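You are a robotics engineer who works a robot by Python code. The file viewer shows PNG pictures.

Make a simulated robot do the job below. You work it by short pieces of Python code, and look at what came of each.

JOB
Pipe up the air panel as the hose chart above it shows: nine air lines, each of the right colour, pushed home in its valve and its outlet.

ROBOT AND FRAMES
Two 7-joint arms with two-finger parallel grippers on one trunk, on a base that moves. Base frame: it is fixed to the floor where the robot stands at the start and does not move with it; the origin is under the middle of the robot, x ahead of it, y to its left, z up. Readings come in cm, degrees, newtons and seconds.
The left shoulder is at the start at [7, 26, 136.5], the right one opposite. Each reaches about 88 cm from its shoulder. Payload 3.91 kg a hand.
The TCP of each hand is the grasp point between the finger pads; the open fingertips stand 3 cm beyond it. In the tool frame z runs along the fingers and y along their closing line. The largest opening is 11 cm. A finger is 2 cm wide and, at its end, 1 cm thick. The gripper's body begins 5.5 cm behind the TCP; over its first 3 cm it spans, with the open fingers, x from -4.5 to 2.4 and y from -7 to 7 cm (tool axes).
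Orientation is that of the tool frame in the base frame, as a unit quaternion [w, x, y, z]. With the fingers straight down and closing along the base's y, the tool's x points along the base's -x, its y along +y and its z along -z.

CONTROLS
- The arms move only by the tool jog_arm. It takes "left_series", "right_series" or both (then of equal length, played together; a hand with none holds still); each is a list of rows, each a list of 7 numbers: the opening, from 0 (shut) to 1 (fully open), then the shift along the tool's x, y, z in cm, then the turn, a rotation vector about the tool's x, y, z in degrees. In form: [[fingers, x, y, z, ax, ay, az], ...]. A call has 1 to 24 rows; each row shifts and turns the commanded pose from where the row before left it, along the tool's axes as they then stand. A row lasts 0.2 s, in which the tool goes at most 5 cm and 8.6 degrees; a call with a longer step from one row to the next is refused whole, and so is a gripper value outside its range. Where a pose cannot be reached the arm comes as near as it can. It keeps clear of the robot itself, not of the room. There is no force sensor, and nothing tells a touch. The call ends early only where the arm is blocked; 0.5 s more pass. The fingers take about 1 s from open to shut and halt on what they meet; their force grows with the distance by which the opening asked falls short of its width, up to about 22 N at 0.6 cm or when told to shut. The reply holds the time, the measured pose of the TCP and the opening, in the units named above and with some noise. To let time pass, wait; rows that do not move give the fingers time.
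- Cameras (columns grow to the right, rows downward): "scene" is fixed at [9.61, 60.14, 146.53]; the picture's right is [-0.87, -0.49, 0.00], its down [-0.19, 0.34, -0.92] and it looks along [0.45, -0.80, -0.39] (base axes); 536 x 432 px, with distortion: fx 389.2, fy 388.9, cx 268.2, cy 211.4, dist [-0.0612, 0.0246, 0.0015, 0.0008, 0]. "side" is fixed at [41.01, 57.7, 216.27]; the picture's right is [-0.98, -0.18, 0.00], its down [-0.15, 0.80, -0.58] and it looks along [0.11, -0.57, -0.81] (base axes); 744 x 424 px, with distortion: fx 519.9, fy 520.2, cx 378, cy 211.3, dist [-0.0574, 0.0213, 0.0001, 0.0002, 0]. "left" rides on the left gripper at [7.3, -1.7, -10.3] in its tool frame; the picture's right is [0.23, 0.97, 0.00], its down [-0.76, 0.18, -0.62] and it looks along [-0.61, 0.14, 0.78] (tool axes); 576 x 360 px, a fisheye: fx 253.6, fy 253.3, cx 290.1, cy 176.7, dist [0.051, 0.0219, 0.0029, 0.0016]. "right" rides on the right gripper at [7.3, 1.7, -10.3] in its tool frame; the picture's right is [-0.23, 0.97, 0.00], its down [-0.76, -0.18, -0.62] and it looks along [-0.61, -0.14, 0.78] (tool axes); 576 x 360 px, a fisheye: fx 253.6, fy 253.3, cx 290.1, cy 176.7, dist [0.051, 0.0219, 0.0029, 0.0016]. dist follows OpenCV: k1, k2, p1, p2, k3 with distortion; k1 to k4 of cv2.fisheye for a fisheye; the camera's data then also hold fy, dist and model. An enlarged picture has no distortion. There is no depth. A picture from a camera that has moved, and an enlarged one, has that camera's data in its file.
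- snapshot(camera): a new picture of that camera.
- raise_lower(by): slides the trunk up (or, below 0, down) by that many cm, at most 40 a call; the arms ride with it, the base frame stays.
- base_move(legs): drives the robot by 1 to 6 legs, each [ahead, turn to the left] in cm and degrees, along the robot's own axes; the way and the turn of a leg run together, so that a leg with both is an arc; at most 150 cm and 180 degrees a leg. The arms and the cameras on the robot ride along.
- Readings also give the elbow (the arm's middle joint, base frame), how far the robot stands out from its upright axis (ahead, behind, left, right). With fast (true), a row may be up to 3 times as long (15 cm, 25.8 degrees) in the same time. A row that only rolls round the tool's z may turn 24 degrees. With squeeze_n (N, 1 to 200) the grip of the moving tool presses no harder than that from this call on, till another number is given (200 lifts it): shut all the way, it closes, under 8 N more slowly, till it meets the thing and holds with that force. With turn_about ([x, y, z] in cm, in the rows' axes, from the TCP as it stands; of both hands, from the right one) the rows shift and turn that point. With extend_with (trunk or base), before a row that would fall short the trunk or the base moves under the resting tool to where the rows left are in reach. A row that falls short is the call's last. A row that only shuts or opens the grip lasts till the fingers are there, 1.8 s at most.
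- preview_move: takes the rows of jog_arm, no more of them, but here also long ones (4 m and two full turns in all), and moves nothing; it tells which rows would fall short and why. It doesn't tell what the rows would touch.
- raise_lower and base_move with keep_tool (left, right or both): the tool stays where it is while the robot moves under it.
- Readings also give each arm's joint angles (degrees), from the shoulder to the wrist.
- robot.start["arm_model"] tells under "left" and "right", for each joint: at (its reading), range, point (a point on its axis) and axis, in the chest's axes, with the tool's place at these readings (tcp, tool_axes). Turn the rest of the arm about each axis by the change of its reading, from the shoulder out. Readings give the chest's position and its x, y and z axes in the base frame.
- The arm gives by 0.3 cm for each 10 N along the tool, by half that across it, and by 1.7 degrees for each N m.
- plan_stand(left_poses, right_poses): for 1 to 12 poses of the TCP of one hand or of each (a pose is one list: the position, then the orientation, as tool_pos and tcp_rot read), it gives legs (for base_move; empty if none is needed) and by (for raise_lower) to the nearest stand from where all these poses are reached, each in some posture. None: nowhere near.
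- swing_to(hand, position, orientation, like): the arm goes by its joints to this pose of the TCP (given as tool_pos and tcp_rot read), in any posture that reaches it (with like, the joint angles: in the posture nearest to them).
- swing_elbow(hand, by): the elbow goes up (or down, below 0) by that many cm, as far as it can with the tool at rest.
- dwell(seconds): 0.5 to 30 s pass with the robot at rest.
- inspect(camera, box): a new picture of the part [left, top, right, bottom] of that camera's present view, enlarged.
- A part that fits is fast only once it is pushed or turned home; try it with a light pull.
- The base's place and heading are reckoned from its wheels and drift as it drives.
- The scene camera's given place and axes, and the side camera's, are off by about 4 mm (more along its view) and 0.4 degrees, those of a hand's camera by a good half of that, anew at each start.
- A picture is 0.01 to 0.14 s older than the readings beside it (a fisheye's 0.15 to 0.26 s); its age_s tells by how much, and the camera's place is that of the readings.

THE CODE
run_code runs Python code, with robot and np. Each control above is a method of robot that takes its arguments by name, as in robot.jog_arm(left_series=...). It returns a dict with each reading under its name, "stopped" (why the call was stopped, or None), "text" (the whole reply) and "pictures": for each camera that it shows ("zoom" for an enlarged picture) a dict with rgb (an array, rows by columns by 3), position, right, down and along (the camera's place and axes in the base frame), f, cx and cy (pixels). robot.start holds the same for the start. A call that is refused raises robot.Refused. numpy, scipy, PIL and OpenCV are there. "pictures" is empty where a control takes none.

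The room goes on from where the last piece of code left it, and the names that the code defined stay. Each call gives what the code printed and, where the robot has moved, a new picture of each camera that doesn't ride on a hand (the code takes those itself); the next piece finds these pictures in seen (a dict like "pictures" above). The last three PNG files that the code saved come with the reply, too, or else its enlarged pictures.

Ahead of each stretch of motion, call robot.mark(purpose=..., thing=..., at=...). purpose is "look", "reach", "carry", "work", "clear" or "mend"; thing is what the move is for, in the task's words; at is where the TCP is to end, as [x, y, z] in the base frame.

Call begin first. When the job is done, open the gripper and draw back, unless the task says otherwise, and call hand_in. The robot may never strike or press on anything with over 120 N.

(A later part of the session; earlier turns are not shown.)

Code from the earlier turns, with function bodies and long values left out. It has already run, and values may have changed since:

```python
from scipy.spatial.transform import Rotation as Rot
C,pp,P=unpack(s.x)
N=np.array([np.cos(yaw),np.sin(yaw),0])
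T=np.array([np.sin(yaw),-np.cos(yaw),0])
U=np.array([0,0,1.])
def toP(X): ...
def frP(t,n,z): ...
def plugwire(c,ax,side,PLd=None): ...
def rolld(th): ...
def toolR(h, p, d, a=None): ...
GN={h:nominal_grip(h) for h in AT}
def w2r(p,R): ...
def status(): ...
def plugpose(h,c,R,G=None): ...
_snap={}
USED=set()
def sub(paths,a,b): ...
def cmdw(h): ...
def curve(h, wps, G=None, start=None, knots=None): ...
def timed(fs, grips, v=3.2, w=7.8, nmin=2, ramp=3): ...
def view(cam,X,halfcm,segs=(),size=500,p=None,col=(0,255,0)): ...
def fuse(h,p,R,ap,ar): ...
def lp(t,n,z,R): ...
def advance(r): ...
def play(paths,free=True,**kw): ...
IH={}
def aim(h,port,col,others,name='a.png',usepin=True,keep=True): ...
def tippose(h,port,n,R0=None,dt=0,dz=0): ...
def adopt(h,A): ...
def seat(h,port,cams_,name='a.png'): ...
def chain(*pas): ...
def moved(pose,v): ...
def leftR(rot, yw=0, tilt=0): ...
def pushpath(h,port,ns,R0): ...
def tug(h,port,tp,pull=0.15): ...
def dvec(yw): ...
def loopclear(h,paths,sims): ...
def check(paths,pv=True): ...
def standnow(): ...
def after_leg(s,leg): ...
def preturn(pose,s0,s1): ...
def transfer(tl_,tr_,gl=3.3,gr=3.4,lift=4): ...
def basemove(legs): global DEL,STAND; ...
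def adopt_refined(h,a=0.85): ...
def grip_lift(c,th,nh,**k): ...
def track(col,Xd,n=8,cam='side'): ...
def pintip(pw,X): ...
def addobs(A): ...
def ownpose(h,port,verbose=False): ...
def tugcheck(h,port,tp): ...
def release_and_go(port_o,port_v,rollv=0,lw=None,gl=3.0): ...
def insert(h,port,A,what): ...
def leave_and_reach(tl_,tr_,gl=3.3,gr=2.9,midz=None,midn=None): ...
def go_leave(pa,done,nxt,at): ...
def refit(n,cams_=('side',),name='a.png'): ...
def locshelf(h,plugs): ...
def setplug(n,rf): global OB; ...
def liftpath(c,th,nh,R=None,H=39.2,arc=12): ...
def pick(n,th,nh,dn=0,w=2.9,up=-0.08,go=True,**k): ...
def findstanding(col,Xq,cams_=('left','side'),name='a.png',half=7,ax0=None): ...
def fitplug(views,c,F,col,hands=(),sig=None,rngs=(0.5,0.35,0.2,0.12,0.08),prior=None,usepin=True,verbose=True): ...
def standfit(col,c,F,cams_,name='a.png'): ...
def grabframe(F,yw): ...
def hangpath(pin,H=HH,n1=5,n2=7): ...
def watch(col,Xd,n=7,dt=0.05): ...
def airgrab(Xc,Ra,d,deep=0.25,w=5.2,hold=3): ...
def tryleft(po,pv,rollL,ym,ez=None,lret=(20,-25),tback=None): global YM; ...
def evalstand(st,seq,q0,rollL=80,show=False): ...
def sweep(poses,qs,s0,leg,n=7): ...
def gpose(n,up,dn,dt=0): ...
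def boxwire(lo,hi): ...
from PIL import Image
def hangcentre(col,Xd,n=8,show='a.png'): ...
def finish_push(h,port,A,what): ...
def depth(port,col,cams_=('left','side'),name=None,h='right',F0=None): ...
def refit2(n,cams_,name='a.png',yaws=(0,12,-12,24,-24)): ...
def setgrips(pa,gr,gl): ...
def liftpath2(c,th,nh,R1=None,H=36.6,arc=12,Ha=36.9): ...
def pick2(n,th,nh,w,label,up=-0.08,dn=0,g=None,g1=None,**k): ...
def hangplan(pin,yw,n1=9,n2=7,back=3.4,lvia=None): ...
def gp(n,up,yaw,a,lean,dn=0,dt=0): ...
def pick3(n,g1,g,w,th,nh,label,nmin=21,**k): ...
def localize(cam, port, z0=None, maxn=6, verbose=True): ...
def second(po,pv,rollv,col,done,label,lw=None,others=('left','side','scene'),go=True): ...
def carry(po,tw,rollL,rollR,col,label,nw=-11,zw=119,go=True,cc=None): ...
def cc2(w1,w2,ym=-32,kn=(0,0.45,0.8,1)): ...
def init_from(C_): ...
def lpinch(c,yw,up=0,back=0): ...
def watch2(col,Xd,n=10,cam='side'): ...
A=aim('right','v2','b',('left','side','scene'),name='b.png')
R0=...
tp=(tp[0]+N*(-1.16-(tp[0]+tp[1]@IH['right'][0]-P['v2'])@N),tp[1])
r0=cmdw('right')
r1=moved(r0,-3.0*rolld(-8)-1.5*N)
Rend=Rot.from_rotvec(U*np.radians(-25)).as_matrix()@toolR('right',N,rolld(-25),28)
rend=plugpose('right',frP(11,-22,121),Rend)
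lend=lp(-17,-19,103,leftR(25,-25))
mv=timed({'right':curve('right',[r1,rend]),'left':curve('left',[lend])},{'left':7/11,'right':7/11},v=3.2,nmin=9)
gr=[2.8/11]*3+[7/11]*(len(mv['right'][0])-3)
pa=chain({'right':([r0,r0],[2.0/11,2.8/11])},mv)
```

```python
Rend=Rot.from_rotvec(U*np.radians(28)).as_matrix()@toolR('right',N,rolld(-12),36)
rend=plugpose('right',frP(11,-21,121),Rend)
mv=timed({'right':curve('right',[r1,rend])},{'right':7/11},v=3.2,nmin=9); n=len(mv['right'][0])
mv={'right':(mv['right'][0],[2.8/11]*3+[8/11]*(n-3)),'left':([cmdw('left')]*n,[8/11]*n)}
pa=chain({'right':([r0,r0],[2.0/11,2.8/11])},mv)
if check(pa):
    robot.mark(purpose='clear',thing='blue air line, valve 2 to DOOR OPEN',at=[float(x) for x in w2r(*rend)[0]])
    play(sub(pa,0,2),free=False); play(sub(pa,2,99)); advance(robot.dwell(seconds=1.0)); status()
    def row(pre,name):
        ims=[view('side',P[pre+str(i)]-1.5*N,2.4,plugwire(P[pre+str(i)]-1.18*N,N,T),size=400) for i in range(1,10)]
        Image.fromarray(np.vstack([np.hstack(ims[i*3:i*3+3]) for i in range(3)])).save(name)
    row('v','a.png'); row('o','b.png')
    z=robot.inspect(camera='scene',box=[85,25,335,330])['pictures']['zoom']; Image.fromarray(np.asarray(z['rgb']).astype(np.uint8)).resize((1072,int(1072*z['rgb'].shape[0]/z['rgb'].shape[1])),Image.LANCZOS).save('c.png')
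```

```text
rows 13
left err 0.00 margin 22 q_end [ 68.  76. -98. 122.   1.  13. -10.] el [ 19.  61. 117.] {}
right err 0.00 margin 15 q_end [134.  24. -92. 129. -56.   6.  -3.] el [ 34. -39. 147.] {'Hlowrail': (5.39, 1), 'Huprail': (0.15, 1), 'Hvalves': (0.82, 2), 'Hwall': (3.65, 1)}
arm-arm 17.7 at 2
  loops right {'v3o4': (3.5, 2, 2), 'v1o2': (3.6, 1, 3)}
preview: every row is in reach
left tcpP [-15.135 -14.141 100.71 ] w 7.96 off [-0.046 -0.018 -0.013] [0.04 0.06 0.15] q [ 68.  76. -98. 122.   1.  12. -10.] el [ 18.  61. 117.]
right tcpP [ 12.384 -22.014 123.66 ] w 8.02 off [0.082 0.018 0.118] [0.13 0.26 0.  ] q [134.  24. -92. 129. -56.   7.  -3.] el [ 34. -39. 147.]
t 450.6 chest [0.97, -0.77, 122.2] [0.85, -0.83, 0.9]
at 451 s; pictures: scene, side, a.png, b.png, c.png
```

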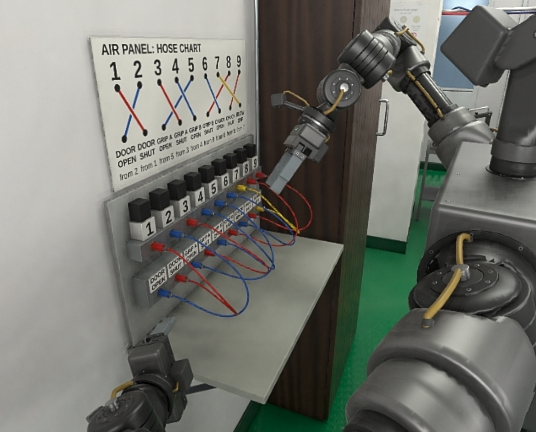

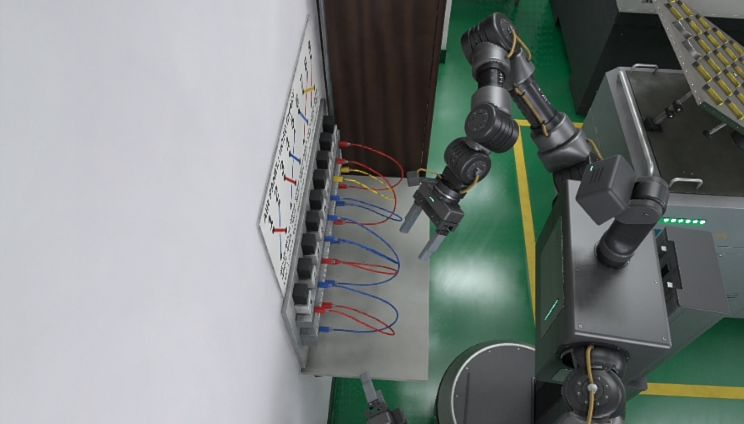

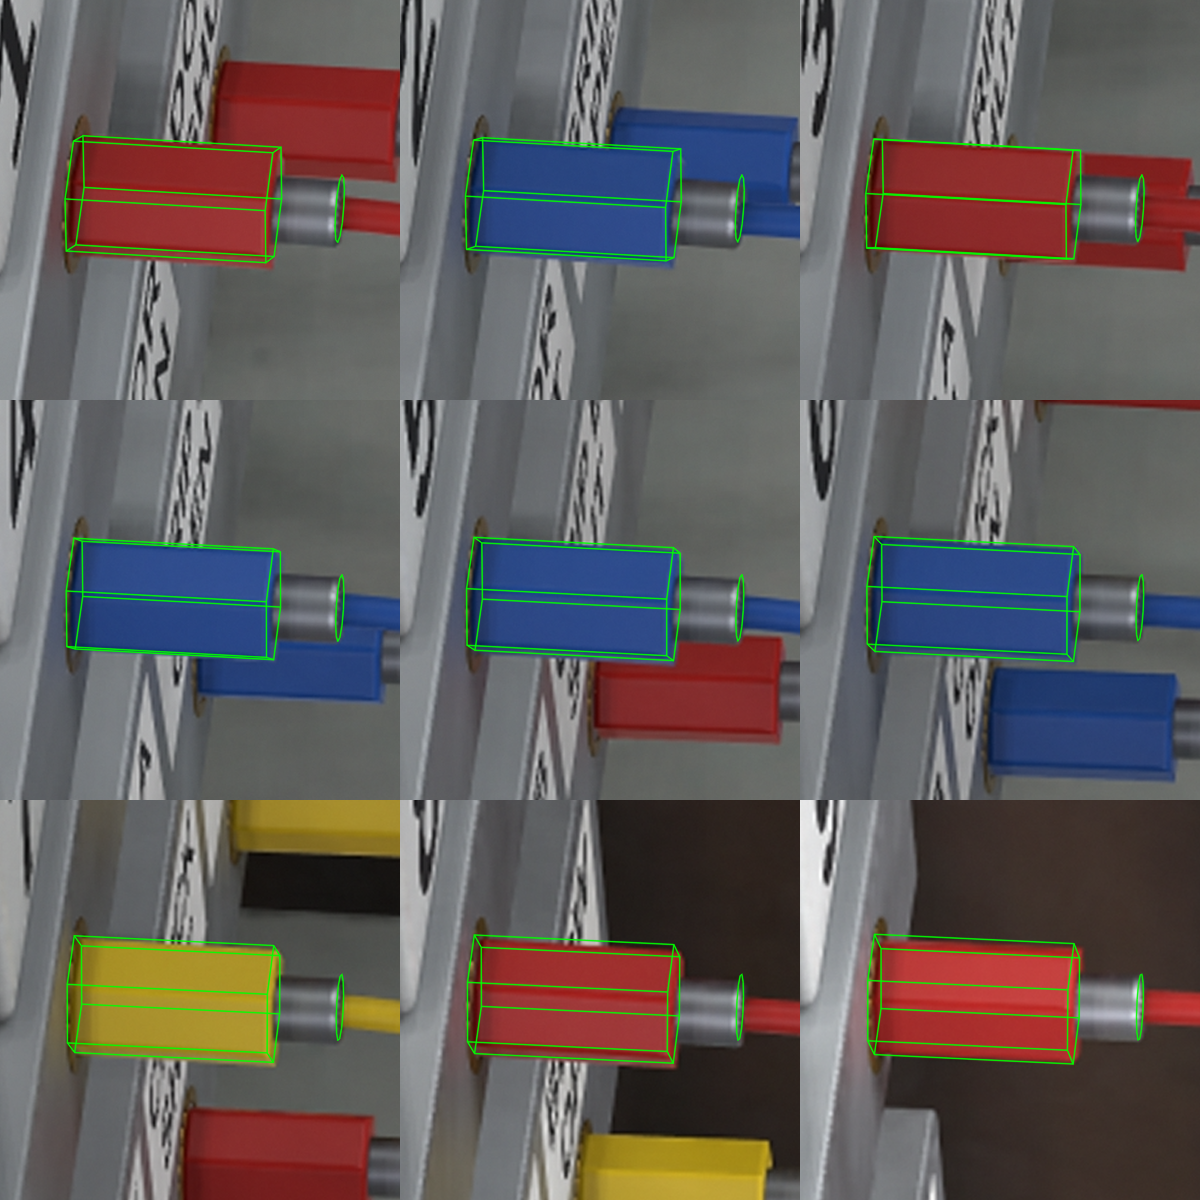

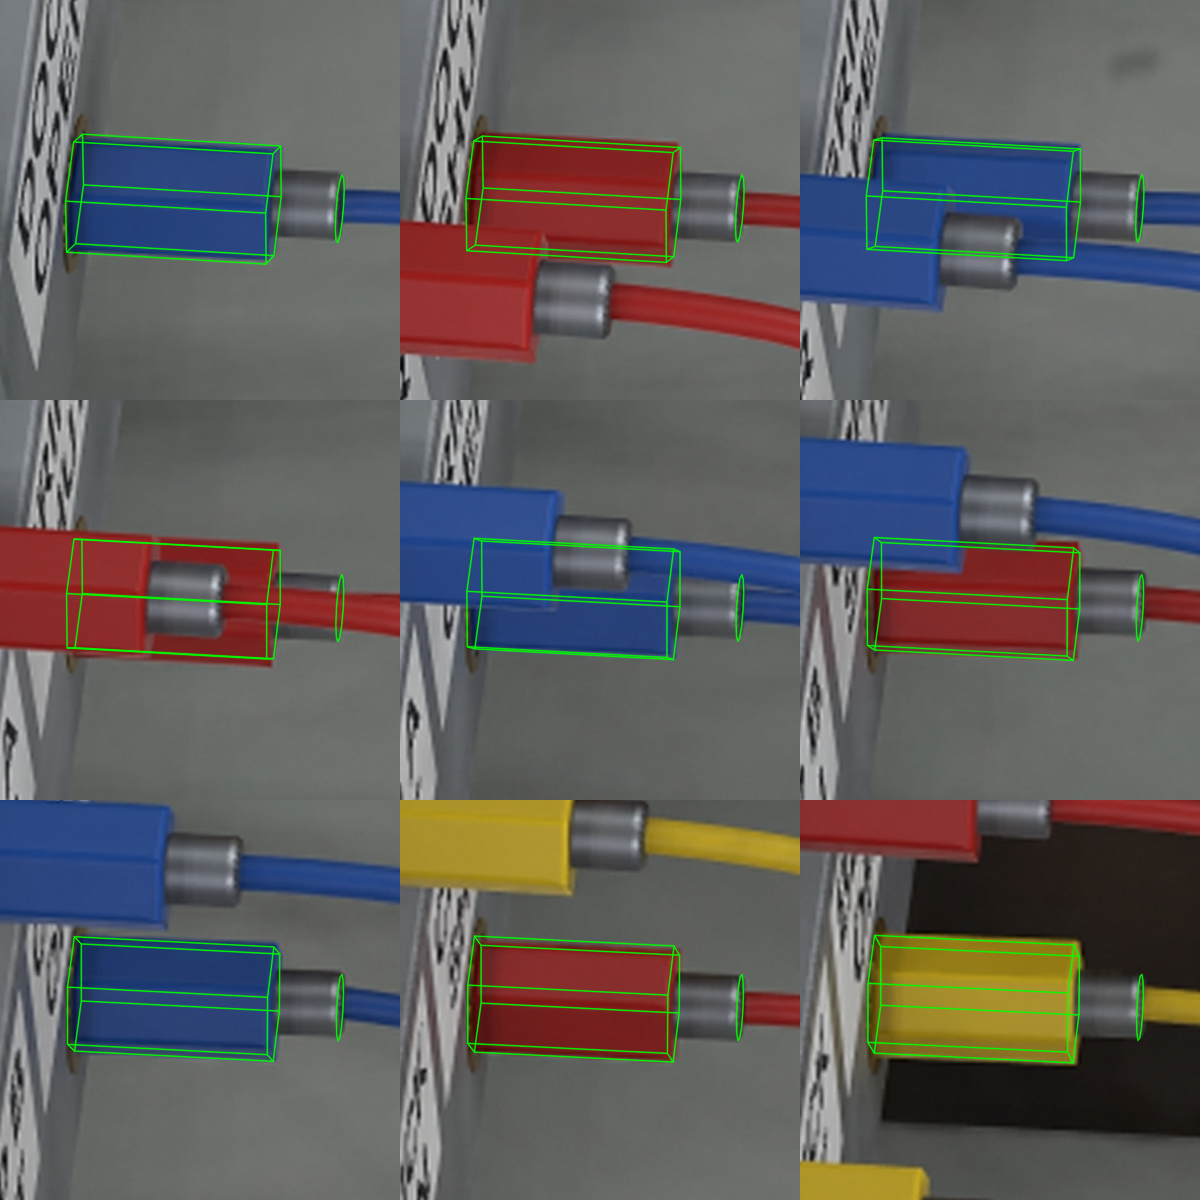

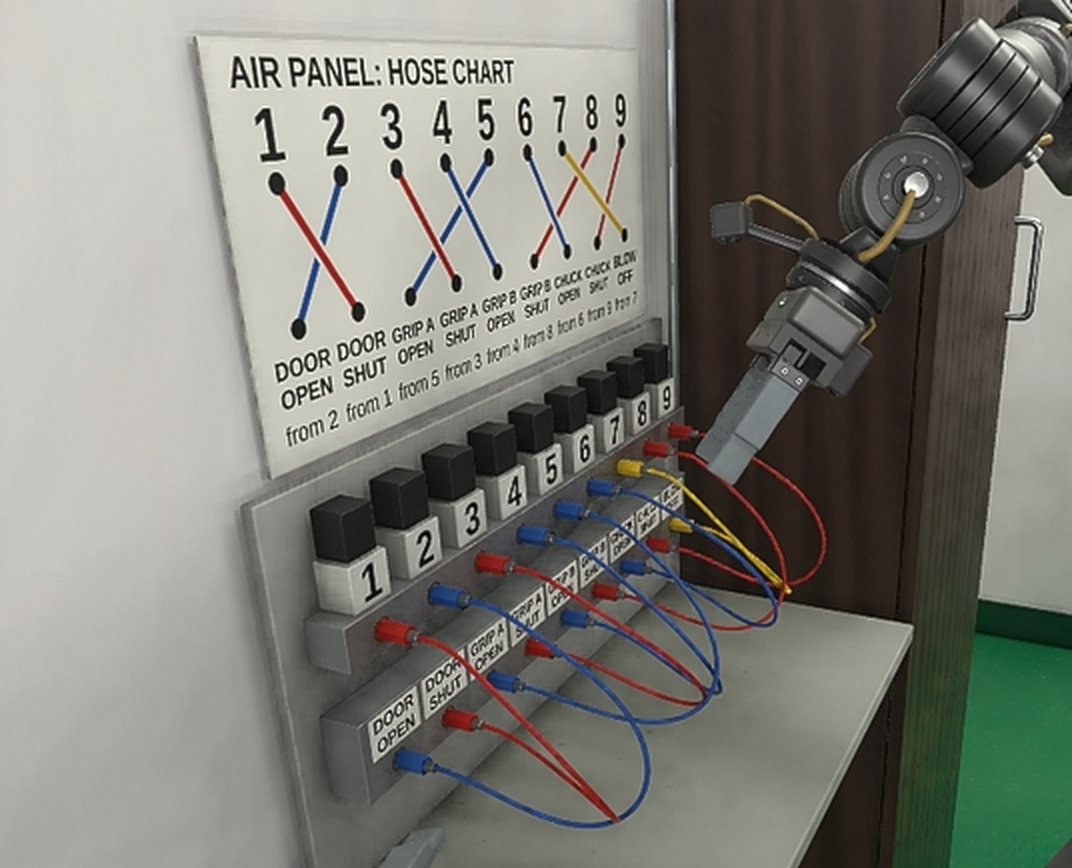

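Request:
hand_in()

```text
Handed in.
```

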